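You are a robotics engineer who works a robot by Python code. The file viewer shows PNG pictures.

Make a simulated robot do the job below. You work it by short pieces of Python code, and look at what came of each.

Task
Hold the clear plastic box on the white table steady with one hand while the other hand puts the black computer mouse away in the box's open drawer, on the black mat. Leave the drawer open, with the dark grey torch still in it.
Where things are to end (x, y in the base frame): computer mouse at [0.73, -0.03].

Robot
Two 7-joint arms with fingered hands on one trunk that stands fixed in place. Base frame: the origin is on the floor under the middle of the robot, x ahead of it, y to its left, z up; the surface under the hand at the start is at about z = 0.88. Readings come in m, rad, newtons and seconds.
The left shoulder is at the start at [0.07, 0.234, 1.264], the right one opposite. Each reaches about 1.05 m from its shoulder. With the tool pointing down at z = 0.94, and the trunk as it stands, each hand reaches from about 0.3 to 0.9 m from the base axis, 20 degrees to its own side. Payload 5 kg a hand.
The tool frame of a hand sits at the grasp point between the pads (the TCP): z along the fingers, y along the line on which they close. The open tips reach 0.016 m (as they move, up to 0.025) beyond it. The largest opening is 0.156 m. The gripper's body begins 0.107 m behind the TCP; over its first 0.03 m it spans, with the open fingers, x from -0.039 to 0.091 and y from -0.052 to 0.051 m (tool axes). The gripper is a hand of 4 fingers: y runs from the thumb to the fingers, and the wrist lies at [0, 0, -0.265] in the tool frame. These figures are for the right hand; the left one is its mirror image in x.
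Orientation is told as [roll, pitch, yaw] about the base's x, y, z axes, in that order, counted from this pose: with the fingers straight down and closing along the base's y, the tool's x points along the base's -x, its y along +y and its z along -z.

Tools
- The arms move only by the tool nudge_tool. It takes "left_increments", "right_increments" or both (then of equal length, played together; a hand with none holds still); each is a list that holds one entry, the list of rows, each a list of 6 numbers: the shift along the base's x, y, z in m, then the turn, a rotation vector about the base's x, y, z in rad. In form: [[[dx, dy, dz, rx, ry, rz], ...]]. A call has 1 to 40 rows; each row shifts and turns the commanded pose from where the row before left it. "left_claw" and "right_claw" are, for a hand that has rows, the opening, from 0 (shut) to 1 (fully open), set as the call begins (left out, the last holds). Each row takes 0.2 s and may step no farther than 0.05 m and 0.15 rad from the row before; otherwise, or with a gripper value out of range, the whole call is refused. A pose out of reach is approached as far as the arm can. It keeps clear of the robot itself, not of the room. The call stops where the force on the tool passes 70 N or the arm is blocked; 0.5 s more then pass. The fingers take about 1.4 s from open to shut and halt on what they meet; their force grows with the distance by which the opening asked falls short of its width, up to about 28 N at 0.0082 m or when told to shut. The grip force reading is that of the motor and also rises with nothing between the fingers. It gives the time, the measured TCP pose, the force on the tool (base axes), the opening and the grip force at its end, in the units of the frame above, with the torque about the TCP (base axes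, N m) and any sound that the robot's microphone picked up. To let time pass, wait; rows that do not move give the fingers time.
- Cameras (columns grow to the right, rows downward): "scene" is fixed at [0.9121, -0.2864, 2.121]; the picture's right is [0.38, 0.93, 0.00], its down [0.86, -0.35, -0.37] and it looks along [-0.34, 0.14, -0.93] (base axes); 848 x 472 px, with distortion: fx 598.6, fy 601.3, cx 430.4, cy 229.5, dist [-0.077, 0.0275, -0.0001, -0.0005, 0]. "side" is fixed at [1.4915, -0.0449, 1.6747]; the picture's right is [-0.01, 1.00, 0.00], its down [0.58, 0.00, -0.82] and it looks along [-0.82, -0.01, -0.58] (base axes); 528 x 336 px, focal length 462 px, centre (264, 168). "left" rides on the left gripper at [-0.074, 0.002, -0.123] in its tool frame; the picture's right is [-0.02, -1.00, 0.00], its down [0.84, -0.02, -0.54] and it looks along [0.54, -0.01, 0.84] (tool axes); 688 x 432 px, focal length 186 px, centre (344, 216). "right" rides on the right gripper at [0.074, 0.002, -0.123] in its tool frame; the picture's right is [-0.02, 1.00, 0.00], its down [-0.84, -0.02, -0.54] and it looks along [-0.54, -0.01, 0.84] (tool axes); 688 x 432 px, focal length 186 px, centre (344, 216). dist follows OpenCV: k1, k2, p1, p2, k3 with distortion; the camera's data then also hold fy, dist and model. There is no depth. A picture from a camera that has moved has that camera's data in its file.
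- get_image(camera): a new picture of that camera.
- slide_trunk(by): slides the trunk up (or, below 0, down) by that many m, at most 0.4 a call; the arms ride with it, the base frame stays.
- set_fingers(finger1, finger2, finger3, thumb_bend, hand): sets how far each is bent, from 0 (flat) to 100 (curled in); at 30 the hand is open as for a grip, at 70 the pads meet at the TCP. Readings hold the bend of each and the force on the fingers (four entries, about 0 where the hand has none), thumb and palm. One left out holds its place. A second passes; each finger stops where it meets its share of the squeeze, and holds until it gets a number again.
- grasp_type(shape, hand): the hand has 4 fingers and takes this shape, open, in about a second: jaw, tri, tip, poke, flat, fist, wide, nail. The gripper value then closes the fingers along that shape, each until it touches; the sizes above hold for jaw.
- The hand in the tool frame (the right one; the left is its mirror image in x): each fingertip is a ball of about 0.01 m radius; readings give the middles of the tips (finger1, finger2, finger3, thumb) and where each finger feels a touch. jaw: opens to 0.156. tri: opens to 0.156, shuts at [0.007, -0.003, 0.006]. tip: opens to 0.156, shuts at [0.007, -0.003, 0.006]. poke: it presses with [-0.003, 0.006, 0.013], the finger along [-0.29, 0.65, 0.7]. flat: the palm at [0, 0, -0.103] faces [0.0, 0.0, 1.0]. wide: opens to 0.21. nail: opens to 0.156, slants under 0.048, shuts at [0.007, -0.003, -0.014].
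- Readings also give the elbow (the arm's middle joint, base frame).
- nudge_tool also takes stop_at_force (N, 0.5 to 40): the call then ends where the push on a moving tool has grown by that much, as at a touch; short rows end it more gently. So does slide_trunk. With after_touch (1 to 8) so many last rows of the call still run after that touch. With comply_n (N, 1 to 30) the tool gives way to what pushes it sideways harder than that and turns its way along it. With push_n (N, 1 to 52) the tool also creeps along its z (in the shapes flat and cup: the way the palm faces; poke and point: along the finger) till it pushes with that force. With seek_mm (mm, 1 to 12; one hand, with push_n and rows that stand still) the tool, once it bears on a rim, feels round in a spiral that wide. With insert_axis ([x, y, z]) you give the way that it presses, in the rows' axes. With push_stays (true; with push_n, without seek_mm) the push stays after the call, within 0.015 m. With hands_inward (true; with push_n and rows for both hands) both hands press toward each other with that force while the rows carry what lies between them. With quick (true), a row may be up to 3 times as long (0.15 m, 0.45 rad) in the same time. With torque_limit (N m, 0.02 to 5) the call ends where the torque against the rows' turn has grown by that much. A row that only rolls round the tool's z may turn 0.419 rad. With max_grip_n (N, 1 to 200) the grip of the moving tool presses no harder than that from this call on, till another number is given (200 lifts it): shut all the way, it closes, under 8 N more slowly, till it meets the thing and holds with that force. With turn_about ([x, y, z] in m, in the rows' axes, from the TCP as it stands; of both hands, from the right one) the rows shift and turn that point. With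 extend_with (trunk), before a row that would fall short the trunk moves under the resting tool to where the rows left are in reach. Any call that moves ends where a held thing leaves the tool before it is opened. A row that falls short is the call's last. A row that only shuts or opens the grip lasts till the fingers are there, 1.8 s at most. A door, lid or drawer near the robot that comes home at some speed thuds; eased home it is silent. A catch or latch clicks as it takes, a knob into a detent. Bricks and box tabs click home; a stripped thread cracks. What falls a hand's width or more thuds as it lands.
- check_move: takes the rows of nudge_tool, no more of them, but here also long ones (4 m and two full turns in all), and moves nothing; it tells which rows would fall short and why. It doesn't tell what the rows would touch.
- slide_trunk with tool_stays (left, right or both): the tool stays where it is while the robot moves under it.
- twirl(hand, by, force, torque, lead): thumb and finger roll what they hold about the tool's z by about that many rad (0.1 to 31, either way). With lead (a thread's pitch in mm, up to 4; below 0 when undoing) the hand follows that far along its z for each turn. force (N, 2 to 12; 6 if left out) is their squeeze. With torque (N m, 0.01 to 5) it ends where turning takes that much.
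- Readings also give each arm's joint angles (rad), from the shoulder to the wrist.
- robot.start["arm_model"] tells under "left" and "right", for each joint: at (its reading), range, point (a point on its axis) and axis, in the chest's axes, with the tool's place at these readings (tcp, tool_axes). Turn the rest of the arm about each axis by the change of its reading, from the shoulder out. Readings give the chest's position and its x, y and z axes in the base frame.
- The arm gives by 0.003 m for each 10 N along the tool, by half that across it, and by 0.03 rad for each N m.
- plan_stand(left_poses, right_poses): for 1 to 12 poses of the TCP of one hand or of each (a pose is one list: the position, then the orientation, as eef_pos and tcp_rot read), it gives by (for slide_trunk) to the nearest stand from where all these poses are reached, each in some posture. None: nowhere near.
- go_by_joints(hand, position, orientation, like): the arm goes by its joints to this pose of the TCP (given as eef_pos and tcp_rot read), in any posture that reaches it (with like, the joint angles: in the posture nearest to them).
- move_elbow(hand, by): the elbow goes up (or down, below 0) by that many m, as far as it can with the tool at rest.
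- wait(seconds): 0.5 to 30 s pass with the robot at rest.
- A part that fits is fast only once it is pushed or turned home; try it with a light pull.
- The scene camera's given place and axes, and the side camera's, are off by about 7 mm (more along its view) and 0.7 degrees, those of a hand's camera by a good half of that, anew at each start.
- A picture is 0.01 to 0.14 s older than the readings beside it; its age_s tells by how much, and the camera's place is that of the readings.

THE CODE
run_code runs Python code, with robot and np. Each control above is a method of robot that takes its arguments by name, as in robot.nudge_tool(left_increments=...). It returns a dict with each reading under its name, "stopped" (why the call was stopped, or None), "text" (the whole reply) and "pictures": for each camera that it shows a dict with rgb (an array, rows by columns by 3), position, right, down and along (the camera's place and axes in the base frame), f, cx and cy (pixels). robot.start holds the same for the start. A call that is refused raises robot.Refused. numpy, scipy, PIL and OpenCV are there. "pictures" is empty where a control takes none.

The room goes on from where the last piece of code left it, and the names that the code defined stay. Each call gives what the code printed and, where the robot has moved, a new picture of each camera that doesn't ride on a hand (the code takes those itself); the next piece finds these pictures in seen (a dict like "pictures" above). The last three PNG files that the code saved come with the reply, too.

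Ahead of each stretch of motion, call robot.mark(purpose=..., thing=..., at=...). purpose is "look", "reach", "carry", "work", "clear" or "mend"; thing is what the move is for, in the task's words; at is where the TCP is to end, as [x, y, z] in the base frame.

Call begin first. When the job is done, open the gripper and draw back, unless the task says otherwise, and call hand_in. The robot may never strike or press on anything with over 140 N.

Request:
begin()

```text
The code runs in /workdir/runs/start0.
time: 0.0
left_eef_pos: [0.5912, 0.1803, 1.1451]
left_tcp_rot: [0.001, 0.0, 0.0]
left_ft_force: [0.7, 0.2, 0.2]
left_moment: [0.01, -0.04, 0.03]
left_gripper_width: 0.1559
left_grip_force: 0.0
left_shape: jaw
left_bend: [30.0, 30.0, 30.0, 30.0]
left_finger forces: [0.0, 0.1, 0.1, 0.1, 0.1, 0.0]
left_fingertips: [[-0.0213, 0.0877, 0.0064], [0.0219, 0.0879, 0.0066], [0.0224, -0.0885, 0.0057], [-0.0225, -0.0881, 0.0065]]
left_joint angles: [1.539, 0.855, -1.206, 1.614, -1.576, 1.913, -0.815]
left_elbow: [0.3247, 0.4787, 1.266]
right_eef_pos: [0.4408, -0.3037, 1.1473]
right_tcp_rot: [0.001, 0.001, 0.0]
right_ft_force: [-0.2, -0.9, 0.4]
right_moment: [0.01, 0.03, -0.01]
right_gripper_width: 0.156
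right_grip_force: 0.2
right_shape: jaw
right_bend: [30.0, 30.0, 30.0, 30.0]
right_finger forces: [0.0, 0.0, 0.1, 0.0, 0.0, 0.1]
right_fingertips: [[0.0215, 0.0875, 0.0055], [-0.0223, 0.0867, 0.0058], [-0.0216, -0.0873, 0.006], [0.0215, -0.0872, 0.0057]]
right_joint angles: [-0.003, 1.93, 0.227, 2.087, -1.15, 1.578, 2.131]
right_elbow: [0.1016, -0.5583, 1.3937]
trunk travel left (down, up): [-0.65, 0.29]
chest position: [0.0012, 0.0005, 1.264]
chest axes: [[1.0, 0.0, -0.0001], [0.0, 1.0, 0.0001], [0.0001, -0.0001, 1.0]]
at 0 s; pictures: scene, side
```

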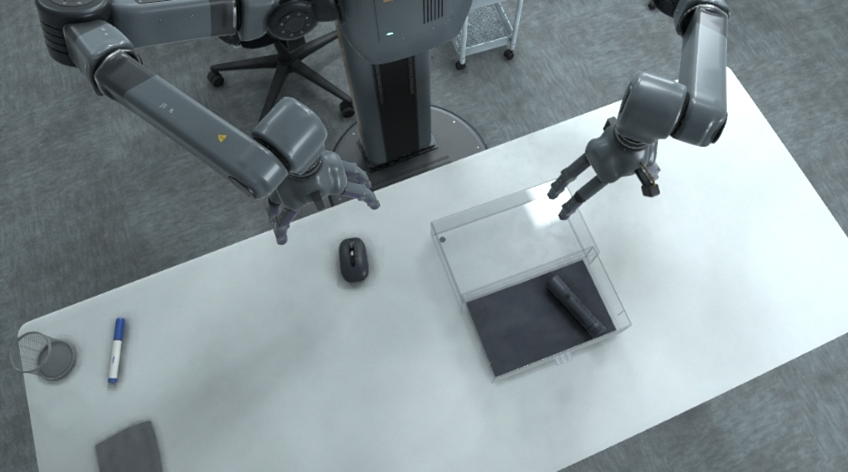

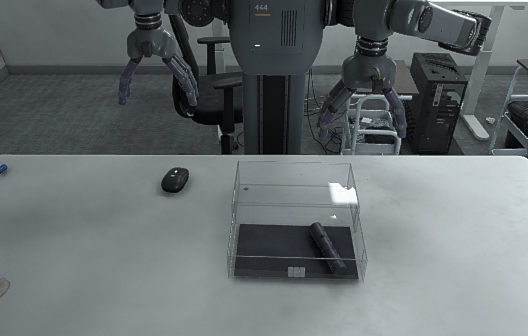

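```python
import numpy as np, cv2
from PIL import Image
print(robot.start.keys())
P=robot.start['pictures']
for k,v in P.items():
    print(k,{a:b for a,b in v.items() if a!='rgb'})
def save(rgb,name,box=None,s=1):
    im=Image.fromarray(np.asarray(rgb).astype(np.uint8))
    if box: im=im.crop(box)
    im=im.resize((int(im.width*s),int(im.height*s)),Image.BICUBIC)
    im.save(name)
save(P['scene']['rgb'],'a.png',(320,160,660,400),4)
save(P['side']['rgb'],'b.png',(140,140,400,300),5)
print(robot.start['arm_model'])
```

```text
dict_keys(['stopped', 'text', 'time', 'left_eef_pos', 'left_tcp_rot', 'left_ft_force', 'left_moment', 'left_gripper_width', 'left_grip_force', 'left_shape', 'left_bend', 'left_finger forces', 'left_fingertips', 'left_joint angles', 'left_elbow', 'right_eef_pos', 'right_tcp_rot', 'right_ft_force', 'right_moment', 'right_gripper_width', 'right_grip_force', 'right_shape', 'right_bend', 'right_finger forces', 'right_fingertips', 'right_joint angles', 'right_elbow', 'trunk travel left (down, up)', 'chest position', 'chest axes', 'pictures', 'arm_model'])
scene {'position': array([ 0.9121, -0.2864,  2.121 ]), 'right': array([0.3755, 0.9268, 0.    ]), 'down': array([ 0.8621, -0.3493, -0.3672]), 'along': array([-0.3404,  0.1379, -0.9301]), 'f': 598.6, 'cx': 430.4, 'cy': 229.5, 'fy': 601.3, 'dist': array([-0.077 ,  0.0275, -0.0001, -0.0005,  0.    ]), 'model': 'radial', 'age_s': 0.083}
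right {'position': array([ 0.3663, -0.3019,  1.2722]), 'right': array([2.430e-02, 9.997e-01, 9.000e-04]), 'down': array([ 0.8379, -0.0208,  0.5454]), 'along': array([ 0.5453, -0.0126, -0.8381]), 'f': 186.1, 'cx': 344.0, 'cy': 216.0, 'age_s': 0.07}
left {'position': array([0.6633, 0.1826, 1.2676]), 'right': array([ 2.390e-02, -9.997e-01,  6.000e-04]), 'down': array([-0.8386, -0.0197,  0.5443]), 'along': array([-0.5442, -0.0134, -0.8389]), 'f': 186.1, 'cx': 344.0, 'cy': 216.0, 'age_s': 0.077}
side {'position': array([ 1.4915, -0.0449,  1.6747]), 'right': array([-0.0065,  1.    ,  0.    ]), 'down': array([ 0.5786,  0.0038, -0.8156]), 'along': array([-0.8156, -0.0053, -0.5786]), 'f': 461.6, 'cx': 264.0, 'cy': 168.0, 'age_s': 0.085}
{'left': {'at': [1.53973, 0.85539, -1.20637, 1.6153, -1.57638, 1.91201, -0.81524], 'range': [[-1.15192, 2.96706], [-0.40143, 2.56563], [-2.56563, 2.56563], [0.03491, 2.51327], [-2.86234, 2.86234], [-2.00713, 2.00713], [-3.00197, 3.00197]], 'point': [[0.0698, 0.1571, 0.0001], [0.0698, 0.2337, 0.0001], [0.1389, 0.3132, -0.0021], [0.3237, 0.4788, 0.0039], [0.439, 0.4153, 0.049], [0.5897, 0.1804, 0.1453], [0.5897, 0.1803, 0.0903]], 'axis': [[0.0, -1.0, 0.0001], [0.031, 0.0001, 0.9995], [-0.6556, -0.7549, 0.0204], [0.2399, -0.2338, -0.9422], [-0.6861, 0.6458, -0.335], [0.6854, 0.7281, -0.0002], [-0.0001, 0.0004, 1.0]], 'slides': [False, False, False, False, False, False, False], 'tcp': [0.5897, 0.1803, -0.1193], 'tool_axes': [[-1.0, -0.0003, -0.0001], [-0.0003, 1.0, -0.0004], [0.0001, -0.0004, -1.0]]}, 'right': {'at': [-0.00332, 1.92999, 0.22759, 2.08741, -1.15, 1.57795, 2.13157], 'range': [[-1.15192, 2.96706], [-0.40143, 2.56563], [-2.56563, 2.56563], [0.03491, 2.51327], [-2.86234, 2.86234], [-2.00713, 2.00713], [-3.00197, 3.00197]], 'point': [[0.0698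, -0.1569, 0.0001], [0.0698, -0.2335, 0.0001], [0.0699, -0.3322, 0.0372], [0.1022, -0.5599, 0.1305], [0.2326, -0.5135, 0.1449], [0.44, -0.3033, 0.147], [0.44, -0.3033, 0.092]], 'axis': [[0.0, -1.0, 0.0001], [-1.0, 0.0, 0.0031], [0.0011, -0.9362, 0.3516], [-0.2228, 0.3425, 0.9127], [0.8471, 0.5313, 0.0074], [-0.5313, 0.8472, 0.0], [0.0001, 0.0, -1.0]], 'slides': [False, False, False, False, False, False, False], 'tcp': [0.44, -0.3033, -0.1176], 'tool_axes': [[-1.0, 0.0006, -0.0001], [0.0006, 1.0, 0.0], [0.0001, 0.0, -1.0]]}}
at 0 s; pictures: a.png, b.png
```

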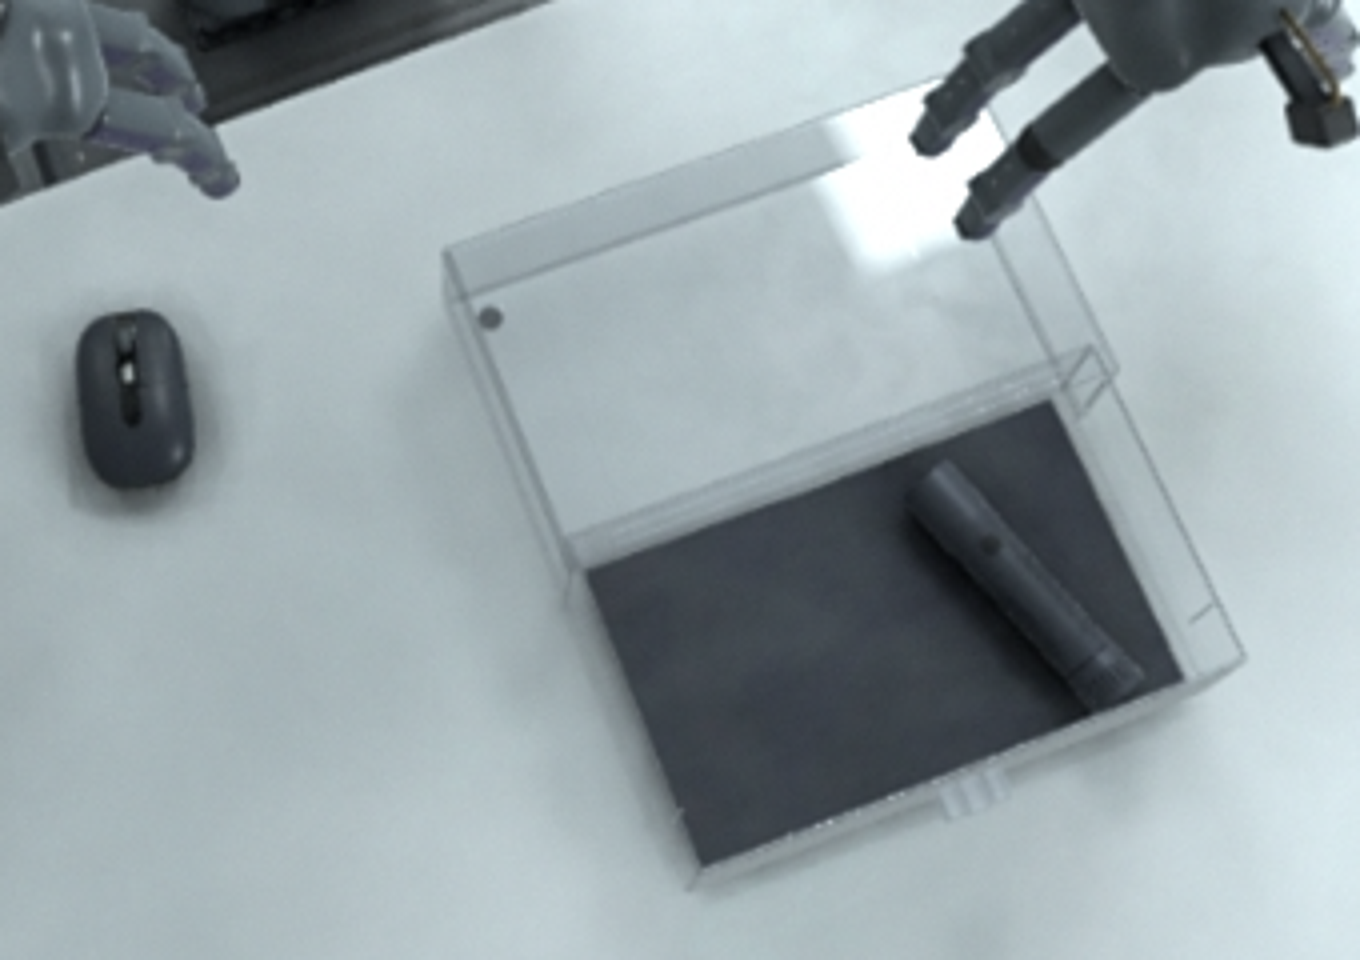

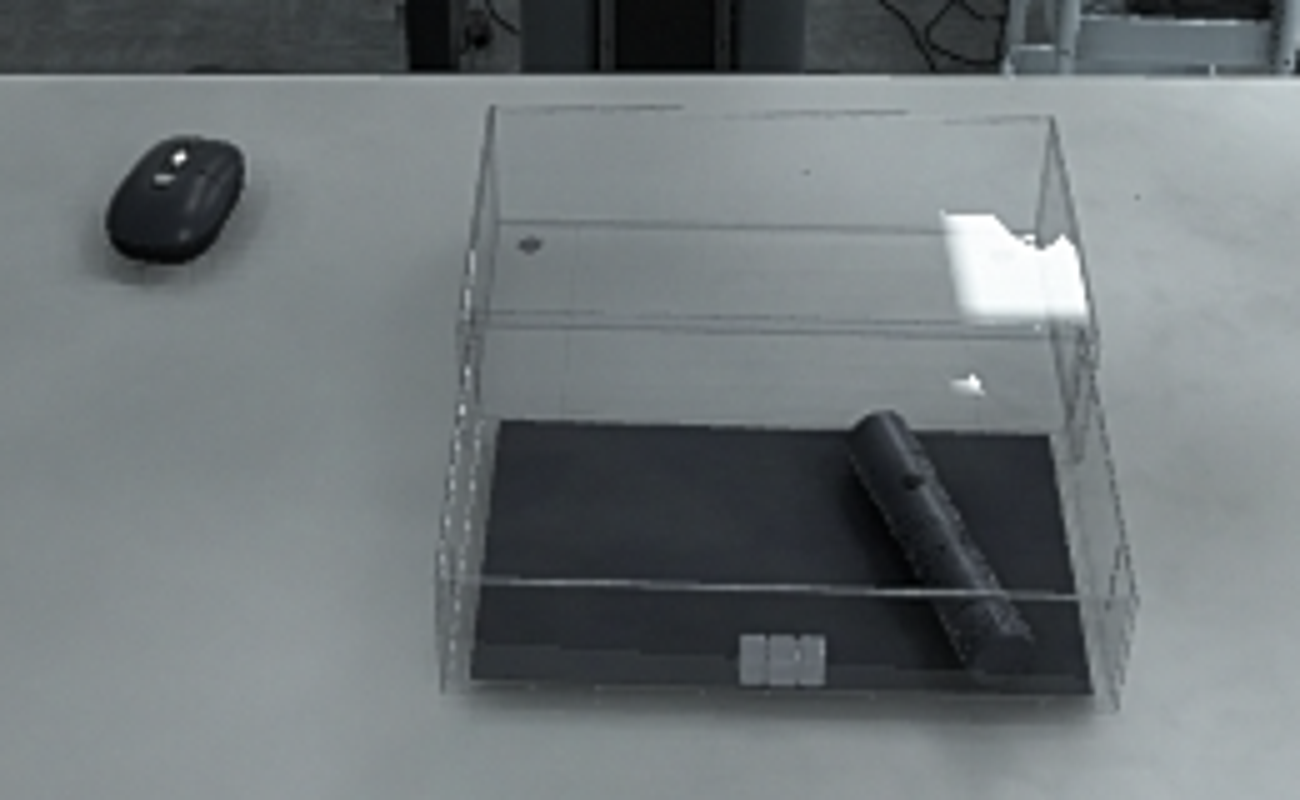

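```python
def ray(c,u,v):
    fx=c['f']; fy=c.get('fy',fx)
    if 'dist' in c:
        K=np.array([[fx,0,c['cx']],[0,fy,c['cy']],[0,0,1]])
        x,y=cv2.undistortPoints(np.array([[[u,v]]],float),K,np.array(c['dist'],float))[0,0]
    else: x,y=(u-c['cx'])/fx,(v-c['cy'])/fy
    d=np.array(c['along'])+x*np.array(c['right'])+y*np.array(c['down'])
    return np.array(c['position']),d/np.linalg.norm(d)
def onz(c,u,v,z):
    o,d=ray(c,u,v); return o+d*(z-o[2])/d[2]
def tri(obs):
    A=np.zeros((3,3));b=np.zeros(3);R=[]
    for c,u,v in obs:
        o,d=ray(c,u,v);M=np.eye(3)-np.outer(d,d);A+=M;b+=M@o;R.append((o,M))
    p=np.linalg.solve(A,b); return p,[float(np.linalg.norm(M@(p-o))) for o,M in R]
def proj(c,p):
    q=np.array(p)-c['position']; x=q@c['right']/(q@c['along']); y=q@c['down']/(q@c['along'])
    if 'dist' in c:
        k1,k2,p1,p2,k3=c['dist']; r2=x*x+y*y; f=1+k1*r2+k2*r2*r2+k3*r2**3
        x,y=x*f+2*p1*x*y+p2*(r2+2*x*x), y*f+p1*(r2+2*y*y)+2*p2*x*y
    return np.array([c['cx']+c['f']*x,c['cy']+c.get('fy',c['f'])*y])
np.set_printoptions(precision=4,suppress=True)
S=lambda u,v:(P['scene'],320+u/4-.5,160+v/4-.5)
D=lambda u,v:(P['side'],140+u/5-.5,140+v/5-.5)
pts={'mat back R':(S(585,571),D(498,420)),'mat back L':(S(1051,399),D(1050,436)),'mat front R':(S(702,866),D(470,679)),'mat front L':(S(1186,680),D(1094,694)),
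'top back R':(S(447,251),D(493,106)),'top back L':(S(968,69),D(1053,117)),'foot':(S(490,318),D(530,244)),'top front L':(S(1117,372),D(1097,335)),'top front R':(S(567,545),D(460,322)),
'drawer top front L':(S(1245,657),D(1138,598)),'drawer top front R':(S(700,873),D(438,578)),'wheel':(S(127,372),D(180,158)),'mouse':(S(135,400),D(176,198)),'knob':(S(975,795),D(782,660))}
for k,v in pts.items(): print(k,*tri(v))
save(P['right']['rgb'],'a.png',None,2);save(P['left']['rgb'],'b.png',None,2)
```

```text
mat back R [ 0.6489 -0.1057  0.9126] [0.005873287102824433, 0.005873287102824428]
mat back L [0.6557 0.1632 0.9102] [0.005797110071166593, 0.005797110071166623]
mat front R [ 0.8086 -0.11    0.9068] [0.005794459966261426, 0.005794459966261379]
mat front L [0.8177 0.1587 0.9097] [0.005797746848685477, 0.005797746848685447]
top back R [ 0.4839 -0.1153  0.9852] [0.00494758499561203, 0.004947584995612028]
top back L [0.4908 0.1798 0.9846] [0.005012784947177565, 0.005012784947177425]
foot [ 0.4986 -0.0964  0.9046] [0.0055374367339692, 0.0055374367339693096]
top front L [0.6717 0.1731 0.9872] [0.004585036924704007, 0.0045850369247039]
top front R [ 0.6476 -0.12    0.9745] [0.007724763300210872, 0.007724763300210884]
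drawer top front L [0.8238 0.1675 0.9747] [0.005179417741386234, 0.005179417741386165]
drawer top front R [ 0.8168 -0.1213  0.9766] [0.004438895213846427, 0.004438895213846426]
wheel [ 0.4664 -0.2889  0.9377] [0.005077769948338513, 0.00507776994833862]
mouse [ 0.4755 -0.291   0.9175] [0.005992404164583282, 0.005992404164583388]
knob [0.8313 0.0224 0.9449] [0.005531310709563343, 0.005531310709563372]
at 0 s; pictures: a.png, b.png
```

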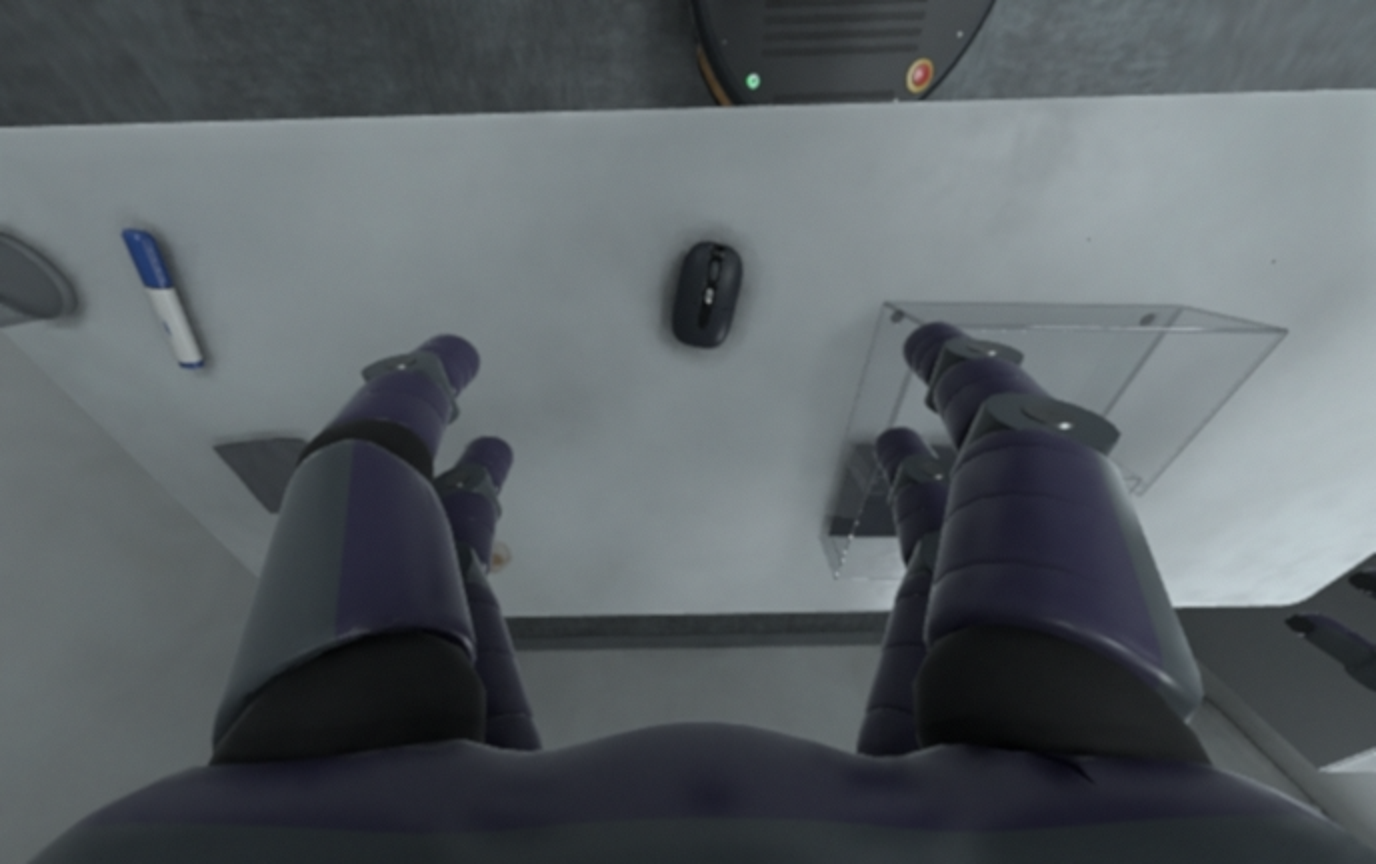

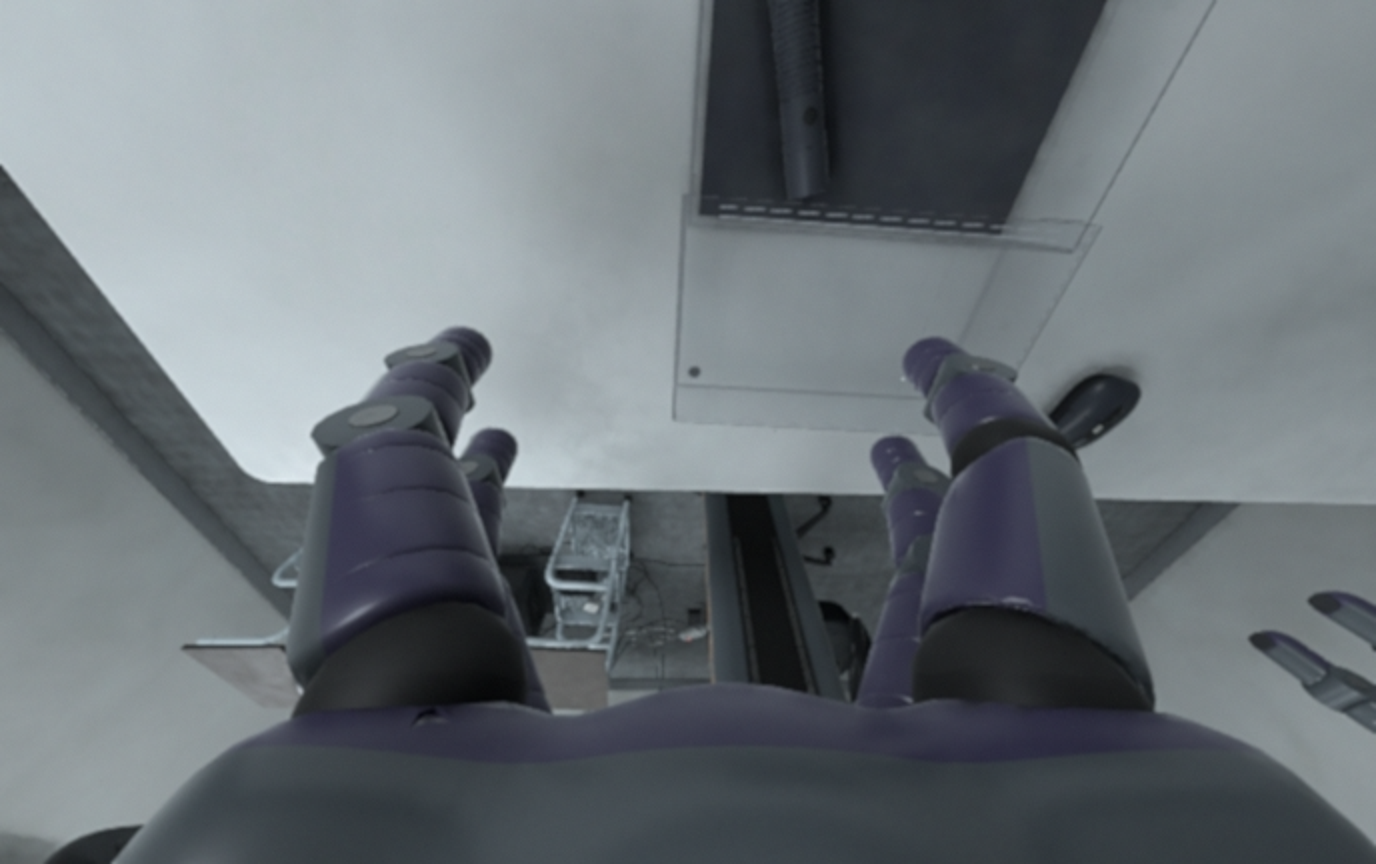

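```python
def save_e(rgb,name,box,s,g=1.0):
    a=np.asarray(rgb).astype(float)[box[1]:box[3],box[0]:box[2]]
    lo,hi=np.percentile(a,0.5),np.percentile(a,99.7)
    a=np.clip((a-lo)/(hi-lo),0,1)**g*255
    save(a,name,None,s)
save_e(P['right']['rgb'],'a.png',(320,100,660,310),4)
save_e(P['left']['rgb'],'b.png',(320,0,620,240),4)
from scipy.spatial.transform import Rotation as Rot
R0=np.diag([-1.,1,-1])
def Rtool(rpy): return Rot.from_euler('xyz',rpy).as_matrix()@R0
tips={}
for h in ['left','right']:
    for i,t in enumerate(robot.start[h+'_fingertips']):
        tips[h,i]=np.array(robot.start[h+'_eef_pos'])+Rtool(robot.start[h+'_tcp_rot'])@np.array(t)
W=Image.new('RGB',(1400,1000))
def ov(c,box,s):
    im=np.array(Image.fromarray(c['rgb']).crop(box).resize(((box[2]-box[0])*s,(box[3]-box[1])*s),Image.BICUBIC))
    for k,p in tips.items():
        u=(proj(c,p)+.5-box[:2])*s
        cv2.circle(im,(int(u[0]),int(u[1])),3,(255,0,0),-1)
    return Image.fromarray(im)
W.paste(ov(P['scene'],(255,170,395,260),5),(0,0));W.paste(ov(P['scene'],(530,130,670,230),5),(700,0))
W.paste(ov(P['side'],(100,50,240,150),5),(0,500));W.paste(ov(P['side'],(300,60,440,160),5),(700,500))
W.save('c.png')
```

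```text
at 0 s; pictures: a.png, b.png, c.png
```

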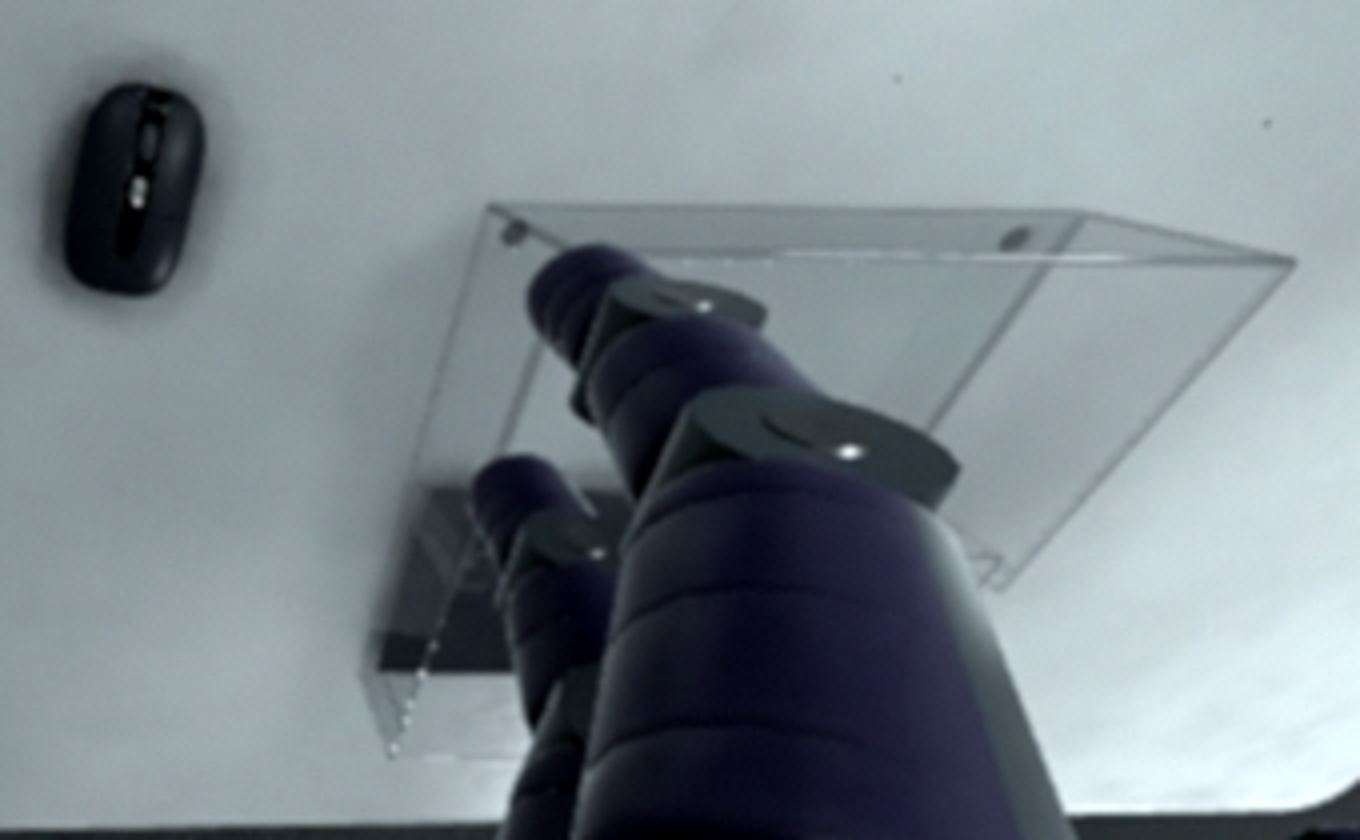

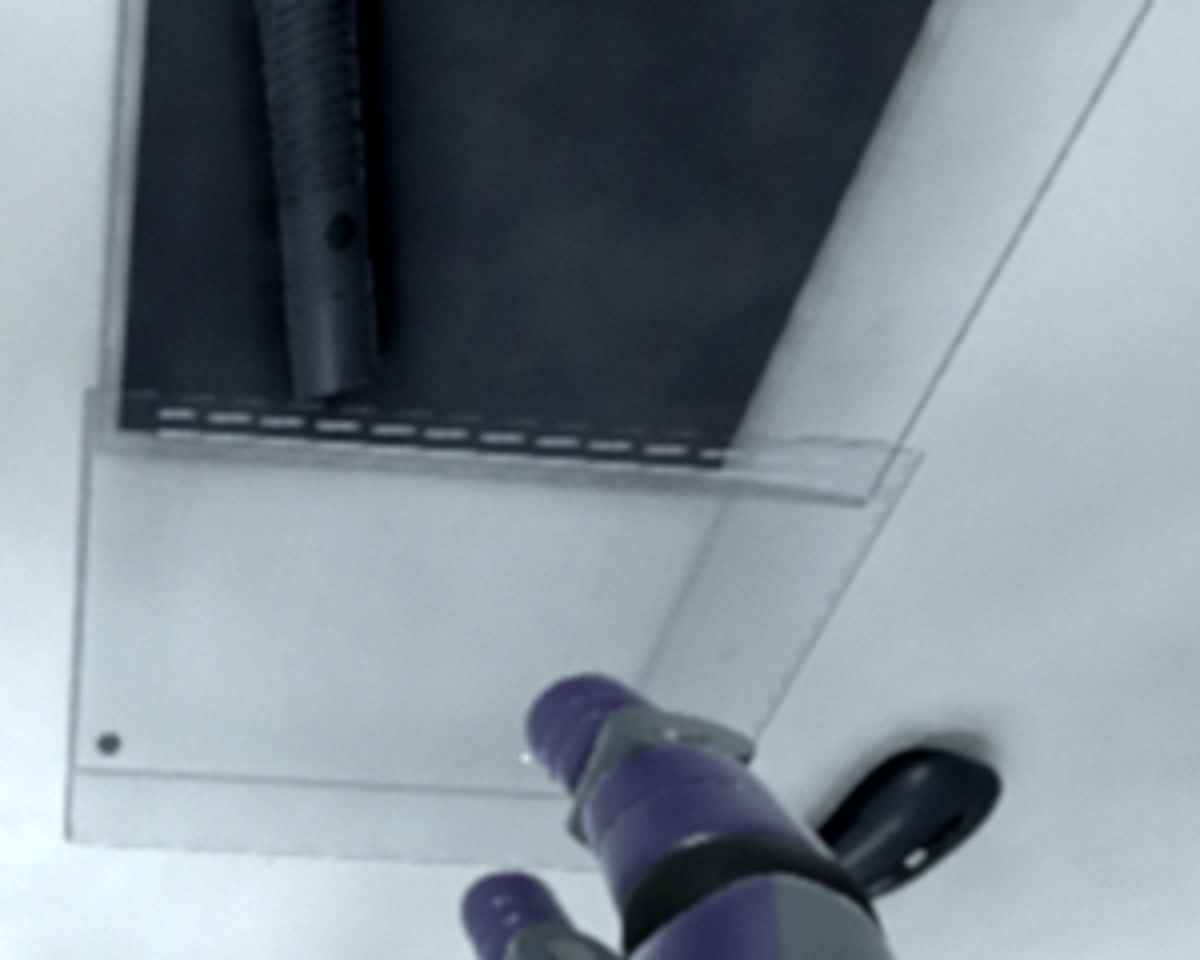

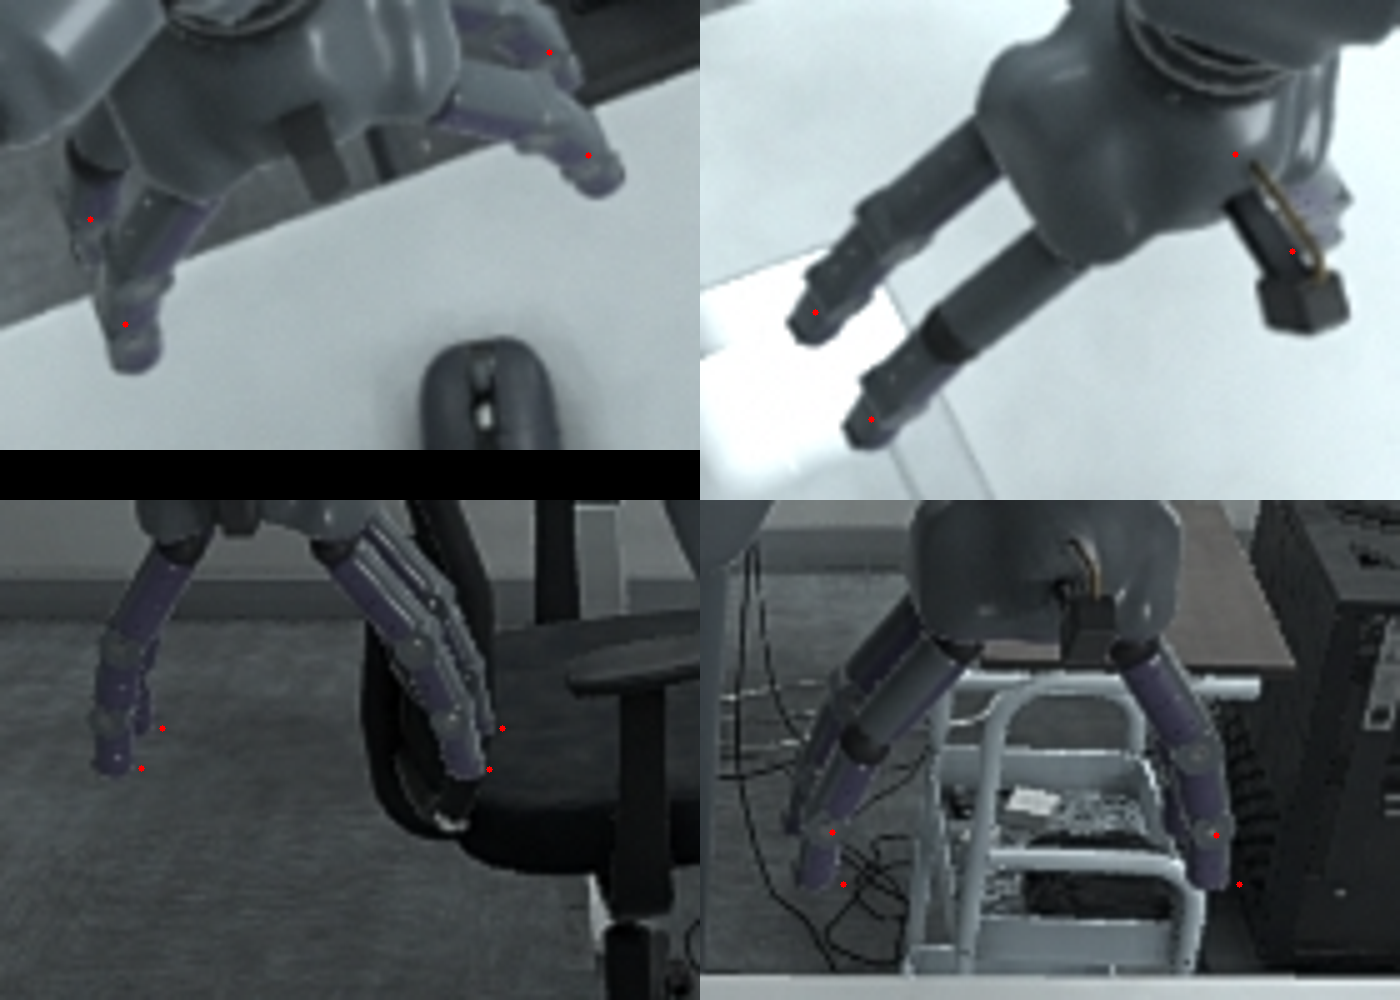

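```python
from scipy.optimize import least_squares
RR=lambda u,v:('right',320+u/4-.5,100+v/4-.5)
LL=lambda u,v:('left',320+u/4-.5,v/4-.5)
S=lambda u,v:('scene',320+u/4-.5,160+v/4-.5)
D=lambda u,v:('side',140+u/5-.5,140+v/5-.5)
feat={'mat back R':[S(585,571),D(498,420),LL(722,467),RR(428,490)],'mat back L':[S(1051,399),D(1050,436),LL(119,428)],'mat front R':[S(702,866),D(470,679),RR(378,670)],'mat front L':[S(1186,680),D(1094,694)],
'top back R':[S(447,251),D(493,106)],'top back L':[D(1053,117),RR(1295,261),LL(68,838)],'foot R':[S(490,318),D(530,244),RR(515,233)],'foot L':[RR(1014,238),LL(108,743)],
'top front L':[S(1117,372),RR(1002,589),LL(88,388)],'top front R':[D(460,322),LL(924,453)],
'bot back R':[RR(490,206),D(497,221)],'bot back L':[RR(1083,214),LL(76,770),D(1038,235)],
'drawer top front L':[S(1245,657),D(1138,598)],'drawer top front R':[S(700,873),D(438,578),RR(391,757)],'button':[S(127,372),RR(139,192),LL(915,858),D(163,179)],'torchbtn':[S(991,544),D(913,481),LL(341,231)]}
known=[('scene',255+133/5-.5,170+347/5-.5,tips['right',2]),('scene',255+600/5-.5,170+174/5-.5,tips['right',1]),
('scene',530+110/5-.5,130+324/5-.5,tips['left',2]),('scene',530+167/5-.5,130+428/5-.5,tips['left',3]),
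('side',100+113/5-.5,50+257/5-.5,tips['right',2]),('side',100+464/5-.5,50+260/5-.5,tips['right',1]),
('side',300+116/5-.5,60+372/5-.5,tips['left',3]),('side',300+510/5-.5,60+372/5-.5,tips['left',0])]
for k,v in tips.items(): print(k,v)
cams=['scene','side','left','right']
def corr(c,x):
    c=dict(c);B=np.stack([c['right'],c['down'],c['along']],1)
    B2=B@Rot.from_rotvec(x[3:6]).as_matrix()
    c['position']=np.array(c['position'])+B@x[:3];c['right'],c['down'],c['along']=B2.T
    return c
names=list(feat)
x0=np.concatenate([np.zeros(24)]+[tri([(P[c],u,v) for c,u,v in feat[n]])[0] for n in names])
def res(x):
    C={c:corr(P[c],x[6*i:6*i+6]) for i,c in enumerate(cams)};r=[]
    X={n:x[24+3*j:27+3*j] for j,n in enumerate(names)}
    for i,c in enumerate(cams):
        s=1 if i<2 else .55
        r+=list(x[6*i:6*i+3]/(np.array([.004,.004,.007])*s))+list(x[6*i+3:6*i+6]/(.008*s))
    for n in names:
        for c,u,v in feat[n]: r+=list((proj(C[c],X[n])-[u,v])/.6)
    for c,u,v,p in known: r+=list((proj(C[c],p)-[u,v])/1.0)
    for g in [['mat back R','mat back L','mat front R','mat front L'],['top back R','top back L','top front L','top front R'],['foot R','foot L']]:
        z=np.array([X[n][2] for n in g]); r+=list((z-z.mean())/.001)
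    return np.array(r)
sol=least_squares(res,x0,loss='soft_l1')
CX={c:sol.x[6*i:6*i+6] for i,c in enumerate(cams)}
print(CX, np.abs(sol.fun).max(), sol.fun.std())
C={c:corr(P[c],CX[c]) for c in cams}
for j,n in enumerate(names):
    p=sol.x[24+3*j:27+3*j];print(n,p,[np.round(proj(C[c],p)-[u,v],1) for c,u,v in feat[n]])
for c,u,v,p in known: print(c,proj(C[c],p)-[u,v])
```

```text
('left', 0) [0.6125 0.268  1.1388]
('left', 1) [0.5693 0.2682 1.1386]
('left', 2) [0.5688 0.0918 1.1393]
('left', 3) [0.6137 0.0922 1.1385]
('right', 0) [ 0.4193 -0.2162  1.1419]
('right', 1) [ 0.4631 -0.217   1.1416]
('right', 2) [ 0.4624 -0.391   1.1412]
('right', 3) [ 0.4193 -0.3909  1.1415]
{'scene': array([ 0.0016, -0.0024, -0.0049,  0.0024, -0.0034,  0.0071]), 'side': array([ 0.001 ,  0.0014, -0.0008, -0.0035,  0.0109,  0.0018]), 'left': array([-0.0013,  0.0023, -0.0042, -0.0005, -0.0013, -0.001 ]), 'right': array([ 0.    ,  0.0003,  0.0009, -0.    , -0.0018,  0.003 ])} 5.8614105044148825 0.8131105372050527
mat back R [ 0.6379 -0.0991  0.8912] [array([-0.3,  0.5]), array([0. , 0.5]), array([0.1, 0.3]), array([ 1.7, -0.1])]
mat back L [0.647  0.175  0.8911] [array([-0.3,  0.1]), array([ 0. , -0.1]), array([-0.2, -0. ])]
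mat front R [ 0.8017 -0.1048  0.8907] [array([0. , 0.4]), array([ 0. , -0.6]), array([ 0.2, -0. ])]
mat front L [0.8123 0.1692 0.8911] [array([-0.3,  0. ]), array([0.3, 0. ])]
top back R [ 0.4685 -0.1073  0.9655] [array([ 0.1, -0.1]), array([-0.2,  0.1])]
top back L [0.4787 0.1944 0.9655] [array([0.1, 0.3]), array([-0.1,  0.1]), array([-0.1,  0.6])]
foot R [ 0.4825 -0.0879  0.8814] [array([-0. , -0.1]), array([0. , 0.3]), array([-0., -0.])]
foot L [0.4928 0.1743 0.8811] [array([0.1, 0.1]), array([ 0.1, -0. ])]
top front L [0.6619 0.1877 0.9655] [array([ 0.2, -0.7]), array([-0.5,  0.3]), array([-0.,  0.])]
top front R [ 0.6493 -0.1145  0.9655] [array([0.1, 0.1]), array([0.1, 0.1])]
bot back R [ 0.4672 -0.1069  0.8865] [array([ 0., -0.]), array([-0.,  0.])]
bot back L [0.4792 0.1932 0.8875] [array([ 0. , -0.1]), array([-0.3, -0.3]), array([-0.5, -0.2])]
drawer top front L [0.8193 0.1777 0.9589] [array([-0.1,  0. ]), array([ 0.1, -0. ])]
drawer top front R [ 0.8094 -0.1164  0.9593] [array([ 0.1, -0.2]), array([-0.4,  0.2]), array([0.2, 0.1])]
button [ 0.4487 -0.2856  0.914 ] [array([0.1, 0.4]), array([-0.4, -0.2]), array([ 0. , -0.3]), array([ 2.8, -3.5])]
torchbtn [0.7117 0.0979 0.9223] [array([-0.2, -0.1]), array([0.1, 0. ]), array([-0. , -0.1])]
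scene [ 0.44   -0.6562]
scene [-0.9508 -0.4078]
scene [ 1.4539 -0.1943]
scene [1.3843 0.1626]
side [-0.3599  0.0466]
side [-0.4781 -0.3603]
side [-0.1016  0.2324]
side [-0.1644  0.036 ]
at 0 s; pictures: none, as the robot has not moved
```

```python
def rect(c,z,xr,yr,s=4000):
    xs=np.arange(xr[0],xr[1],1/s);ys=np.arange(yr[0],yr[1],1/s)
    X,Y=np.meshgrid(xs,ys,indexing='ij')
    q=np.stack([X,Y,np.full_like(X,z)],-1)-c['position']
    d=q@c['along'];x=q@c['right']/d;y=q@c['down']/d
    if 'dist' in c:
        k1,k2,p1,p2,k3=c['dist']; r2=x*x+y*y; f=1+k1*r2+k2*r2*r2
        x,y=x*f+2*p1*x*y+p2*(r2+2*x*x), y*f+p1*(r2+2*y*y)+2*p2*x*y
    return cv2.remap(np.asarray(c['rgb']),(c['cx']+c['f']*x).astype(np.float32),(c['cy']+c.get('fy',c['f'])*y).astype(np.float32),cv2.INTER_CUBIC)
out=[]
for cn in ['scene','right','side']:
    im=rect(C[cn],0.895,(0.38,0.54),(-0.35,-0.23))
    g=im.mean(2); m=(g<0.55*np.median(g)).astype(np.uint8)
    cs,_=cv2.findContours(m,cv2.RETR_EXTERNAL,cv2.CHAIN_APPROX_NONE); k=max(cs,key=cv2.contourArea)
    mm=np.zeros_like(m);cv2.drawContours(mm,[k],-1,1,-1)
    ii,jj=np.nonzero(mm);pp=np.stack([0.38+ii/4000,-0.35+jj/4000],1)
    w,v=np.linalg.eigh(np.cov(pp.T));a=v[:,1]*np.sign(v[0,1]);b=np.array([-a[1],a[0]])
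    print(cn,pp.mean(0),np.degrees(np.arctan2(a[1],a[0])),np.ptp(pp@a),np.ptp(pp@b))
    im=im.copy();cv2.drawContours(im,[k],-1,(255,0,0),1);out.append(im)
save(np.hstack(out),'a.png')
```

```text
scene [ 0.4586 -0.288 ] -12.890807867628093 0.1058286761549514 0.062036714048128966
right [ 0.4557 -0.2892] -15.25719104900937 0.09963397967721793 0.06641533187666121
side [ 0.4601 -0.2862] -4.955343342552984 0.12015613395812402 0.06998742834440227
at 0 s; pictures: a.png
```

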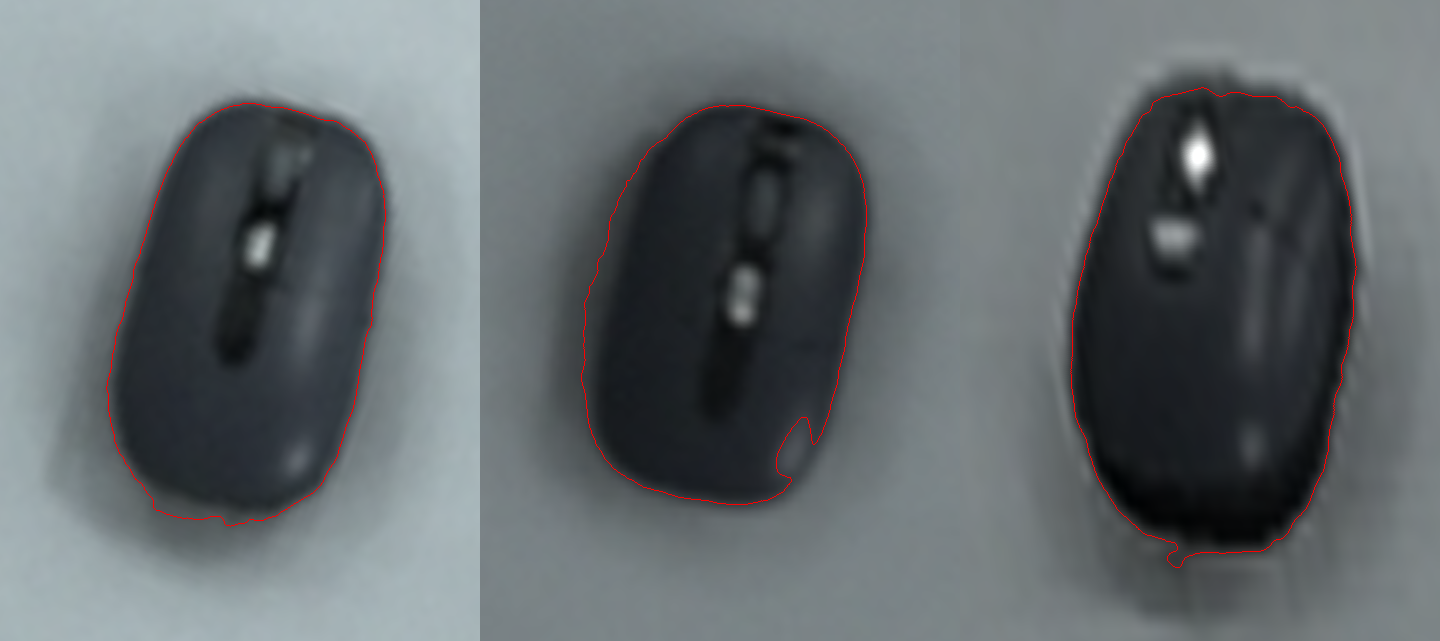

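```python
last=robot.start
def ease(n):
    t=np.linspace(0,1,n+1); return 0.5-0.5*np.cos(np.pi*t)
def line(p0,p1,n,dyaw=0.):
    s=np.diff(ease(n)); d=np.array(p1,float)-np.array(p0,float)
    return [[*map(float,d*k),0.,0.,float(dyaw*k)] for k in s]
def show(r,h=('left','right')):
    print('t',r['time'],'stopped',r['stopped'])
    for x in h:
        for k in ['eef_pos','tcp_rot','ft_force','moment','gripper_width','grip_force','bend','finger forces','fingertips','elbow']:
            print(' ',x,k,r.get(x+'_'+k))
    print(' chest',r.get('chest position'))
yaw=np.radians(-12.5)
r=robot.check_move(right_increments=[[[0.0162,0.0162,-0.24,0,0,yaw],[0,0,0.12,0,0,0],[0.273,0.2575,0,0,0,-yaw-0.036],[0,0,-0.115,0,0,0]]],left_increments=[[[-0.036,-0.062,-0.16,0,0,-0.036],[0]*6,[0]*6,[0]*6]])
print(r['text'])
```

```text
right hand would fall short: row 3, 4 (row 3: joint 1, 2 at its end (1 is at the shoulder); short by 0.108 m and 0.052 rad; another posture of the arm reaches the last pose; with extend_with the robot looks for a place from which the rows are in reach)
left fingertips at the last pose, as now bent (base frame): [[0.579, 0.205, 0.979], [0.535, 0.207, 0.979], [0.529, 0.031, 0.979], [0.573, 0.029, 0.979]]
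right fingertips at the last pose, as now bent (base frame): [[0.711, 0.058, 0.905], [0.755, 0.056, 0.905], [0.748, -0.117, 0.905], [0.704, -0.116, 0.905]]
at 0 s; pictures: scene, side
```

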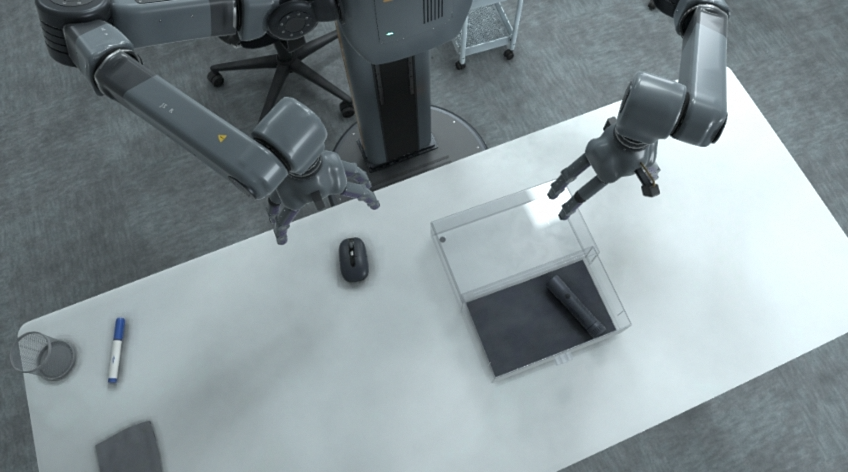

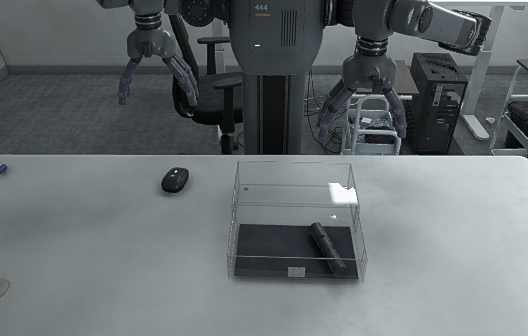

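```python
AM=robot.start['arm_model'];chest=np.array(robot.start['chest position'])
def fk(h,q,ch=None):
    m=AM[h];R=np.eye(3);t=np.zeros(3);pts=[]
    ch=chest if ch is None else ch
    for i in range(7):
        p=np.array(m['point'][i]);a=np.array(m['axis'][i]);a=a/np.linalg.norm(a)
        pts.append(R@p+t+ch)
        Ri=Rot.from_rotvec(a*(q[i]-m['at'][i])).as_matrix()
        t=t+R@(p-Ri@p);R=R@Ri
    return R@np.array(m['tcp'])+t+ch,R@np.array(m['tool_axes']).T,np.array(pts)
def ik(h,p,yaw,q0,w=0.01,ez=None):
    rg=np.array(AM[h]['range']);Rt=Rtool([0,0,yaw])
    def f(q):
        a,R,pts=fk(h,q)
        e=[(a-p)*10,Rot.from_matrix(R@Rt.T).as_rotvec()*3,w*(q-q0)]
        if ez is not None: e.append([(pts[3][2]-ez)*2])
        return np.concatenate(e)
    s=least_squares(f,np.clip(q0,rg[:,0]+1e-3,rg[:,1]-1e-3),bounds=(rg[:,0],rg[:,1]))
    return s.x,np.linalg.norm(s.fun[:6])
q0=np.array(AM['right']['at'])
print(fk('right',q0))
for name,p,yw in [('pre',[0.457,-0.2875,0.98],yaw),('grasp',[0.457,-0.2875,0.905],yaw),('over',[0.73,-0.03,1.02],-0.036),('place',[0.73,-0.03,0.915],-0.036)]:
    print(name)
    for ez in [1.35,1.3,1.25,1.2,1.15,1.1]:
        q,e=ik('right',np.array(p),yw,np.array([0.8,1.1,0.8,1.8,-1.3,1.6,2.1]),ez=ez,w=0.003)
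        print('  ',ez,np.round(q,2),round(e,4),fk('right',q)[2][3])
```

```text
(array([ 0.4412, -0.3028,  1.1464]), array([[-1.    ,  0.0006,  0.0001],
       [ 0.0006,  1.    ,  0.    ],
       [-0.0001,  0.    , -1.    ]]), array([[ 0.071 , -0.1564,  1.2641],
       [ 0.071 , -0.233 ,  1.2641],
       [ 0.0711, -0.3317,  1.3012],
       [ 0.1034, -0.5594,  1.3945],
       [ 0.2338, -0.513 ,  1.4089],
       [ 0.4412, -0.3028,  1.411 ],
       [ 0.4412, -0.3028,  1.356 ]]))
pre
   1.35 [-0.51  1.87  0.38  2.12 -1.42  1.31  2.44] 0.0 [ 0.1542 -0.5651  1.35  ]
   1.3 [ 2.26  1.4  -2.35  2.11 -1.52  1.44  2.46] 0.0001 [ 0.1503 -0.5751  1.2999]
   1.25 [ 1.28  1.44 -1.31  2.11 -1.62  1.56  2.46] 0.0 [ 0.1475 -0.5773  1.2499]
   1.2 [ 0.57  1.35 -0.56  2.12 -1.72  1.69  2.45] 0.0 [ 0.1456 -0.572   1.2   ]
   1.15 [ 0.34  1.21 -0.27  2.12 -1.82  1.82  2.42] 0.0 [ 0.1449 -0.5588  1.15  ]
   1.1 [ 0.24  1.05 -0.12  2.13 -1.94  1.95  2.37] 0.0 [ 0.1453 -0.5366  1.1   ]
grasp
   1.35 [ 2.27  1.29 -2.57  2.08 -1.56  1.22  2.48] 0.0178 [ 0.1764 -0.5656  1.3174]
   1.3 [ 2.16  1.34 -2.44  2.08 -1.6   1.26  2.48] 0.0 [ 0.169  -0.5702  1.2999]
   1.25 [ 1.44  1.42 -1.66  2.08 -1.7   1.39  2.47] 0.0 [ 0.156  -0.5753  1.2499]
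   1.2 [ 0.61  1.36 -0.78  2.09 -1.8   1.52  2.44] 0.0 [ 0.1441 -0.5723  1.2   ]
   1.15 [ 0.26  1.24 -0.38  2.09 -1.9   1.64  2.4 ] 0.0 [ 0.1333 -0.5612  1.15  ]
   1.1 [ 0.12  1.09 -0.18  2.1  -2.01  1.77  2.35] 0.0 [ 0.1236 -0.541   1.1   ]
over
   1.35 [ 1.87  0.27 -2.1   0.99 -1.08  1.38  2.21] 0.0 [ 0.4072 -0.298   1.3499]
   1.3 [ 1.69  0.32 -1.75  0.97 -1.4   1.52  2.25] 0.0 [ 0.4132 -0.3116  1.3   ]
   1.25 [ 1.51  0.32 -1.4   0.97 -1.7   1.66  2.25] 0.0 [ 0.4148 -0.3116  1.25  ]
   1.2 [ 1.34  0.27 -1.06  0.99 -2.02  1.81  2.22] 0.0 [ 0.4119 -0.2982  1.2   ]
   1.15 [ 1.17  0.16 -0.69  1.03 -2.39  1.95  2.12] 0.0 [ 0.4033 -0.2674  1.15  ]
   1.1 [ 1.09  0.09 -0.53  1.06 -2.58  2.01  2.06] 0.0176 [ 0.3964 -0.2481  1.1282]
place
   1.35 [ 1.89  0.12 -2.51  1.   -0.73  1.1   2.11] 0.0 [ 0.4126 -0.257   1.3499]
   1.3 [ 1.72  0.24 -2.13  0.96 -1.13  1.25  2.21] 0.0 [ 0.4174 -0.2908  1.2999]
   1.25 [ 1.55  0.3  -1.76  0.94 -1.47  1.4   2.24] 0.0 [ 0.416  -0.3062  1.25  ]
   1.2 [ 1.37  0.31 -1.41  0.95 -1.79  1.54  2.24] 0.0 [ 0.41   -0.3077  1.2   ]
   1.15 [ 1.19  0.26 -1.05  0.97 -2.11  1.68  2.19] 0.0 [ 0.3992 -0.2949  1.15  ]
   1.1 [ 1.01  0.14 -0.66  1.01 -2.5   1.82  2.08] 0.0 [ 0.3821 -0.2629  1.1   ]
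at 0 s; pictures: none, as the robot has not moved
```

```python
robot.mark(purpose="reach",thing="clear plastic box",at=[0.552,0.115,0.988])
r=robot.nudge_tool(left_increments=[line(last['left_eef_pos'],[0.552,0.115,0.999],9,-0.036)],left_claw=0.5)
last=r;show(r,['left'])
L1=robot.get_image(camera='left')['pictures']['left']
save(L1['rgb'],'a.png',None,2)
```

```text
t 2.3 stopped None
  left eef_pos [0.5501, 0.1142, 0.9989]
  left tcp_rot [0.004, -0.003, -0.039]
  left ft_force [0.9, 0.5, -0.1]
  left moment [0.02, -0.01, -0.02]
  left gripper_width 0.0775
  left grip_force 0.0
  left bend [50.0, 50.0, 50.0, 50.0]
  left finger forces [0.1, 0.0, 0.1, 0.0, 0.0, 0.0]
  left fingertips [[-0.0224, 0.0483, 0.0069], [0.0227, 0.0488, 0.0067], [0.0209, -0.048, 0.0073], [-0.0218, -0.0471, 0.0057]]
  left elbow [0.3257, 0.4722, 1.2281]
 chest [-0.0, -0.0012, 1.2674]
at 2 s; pictures: scene, side, a.png
```

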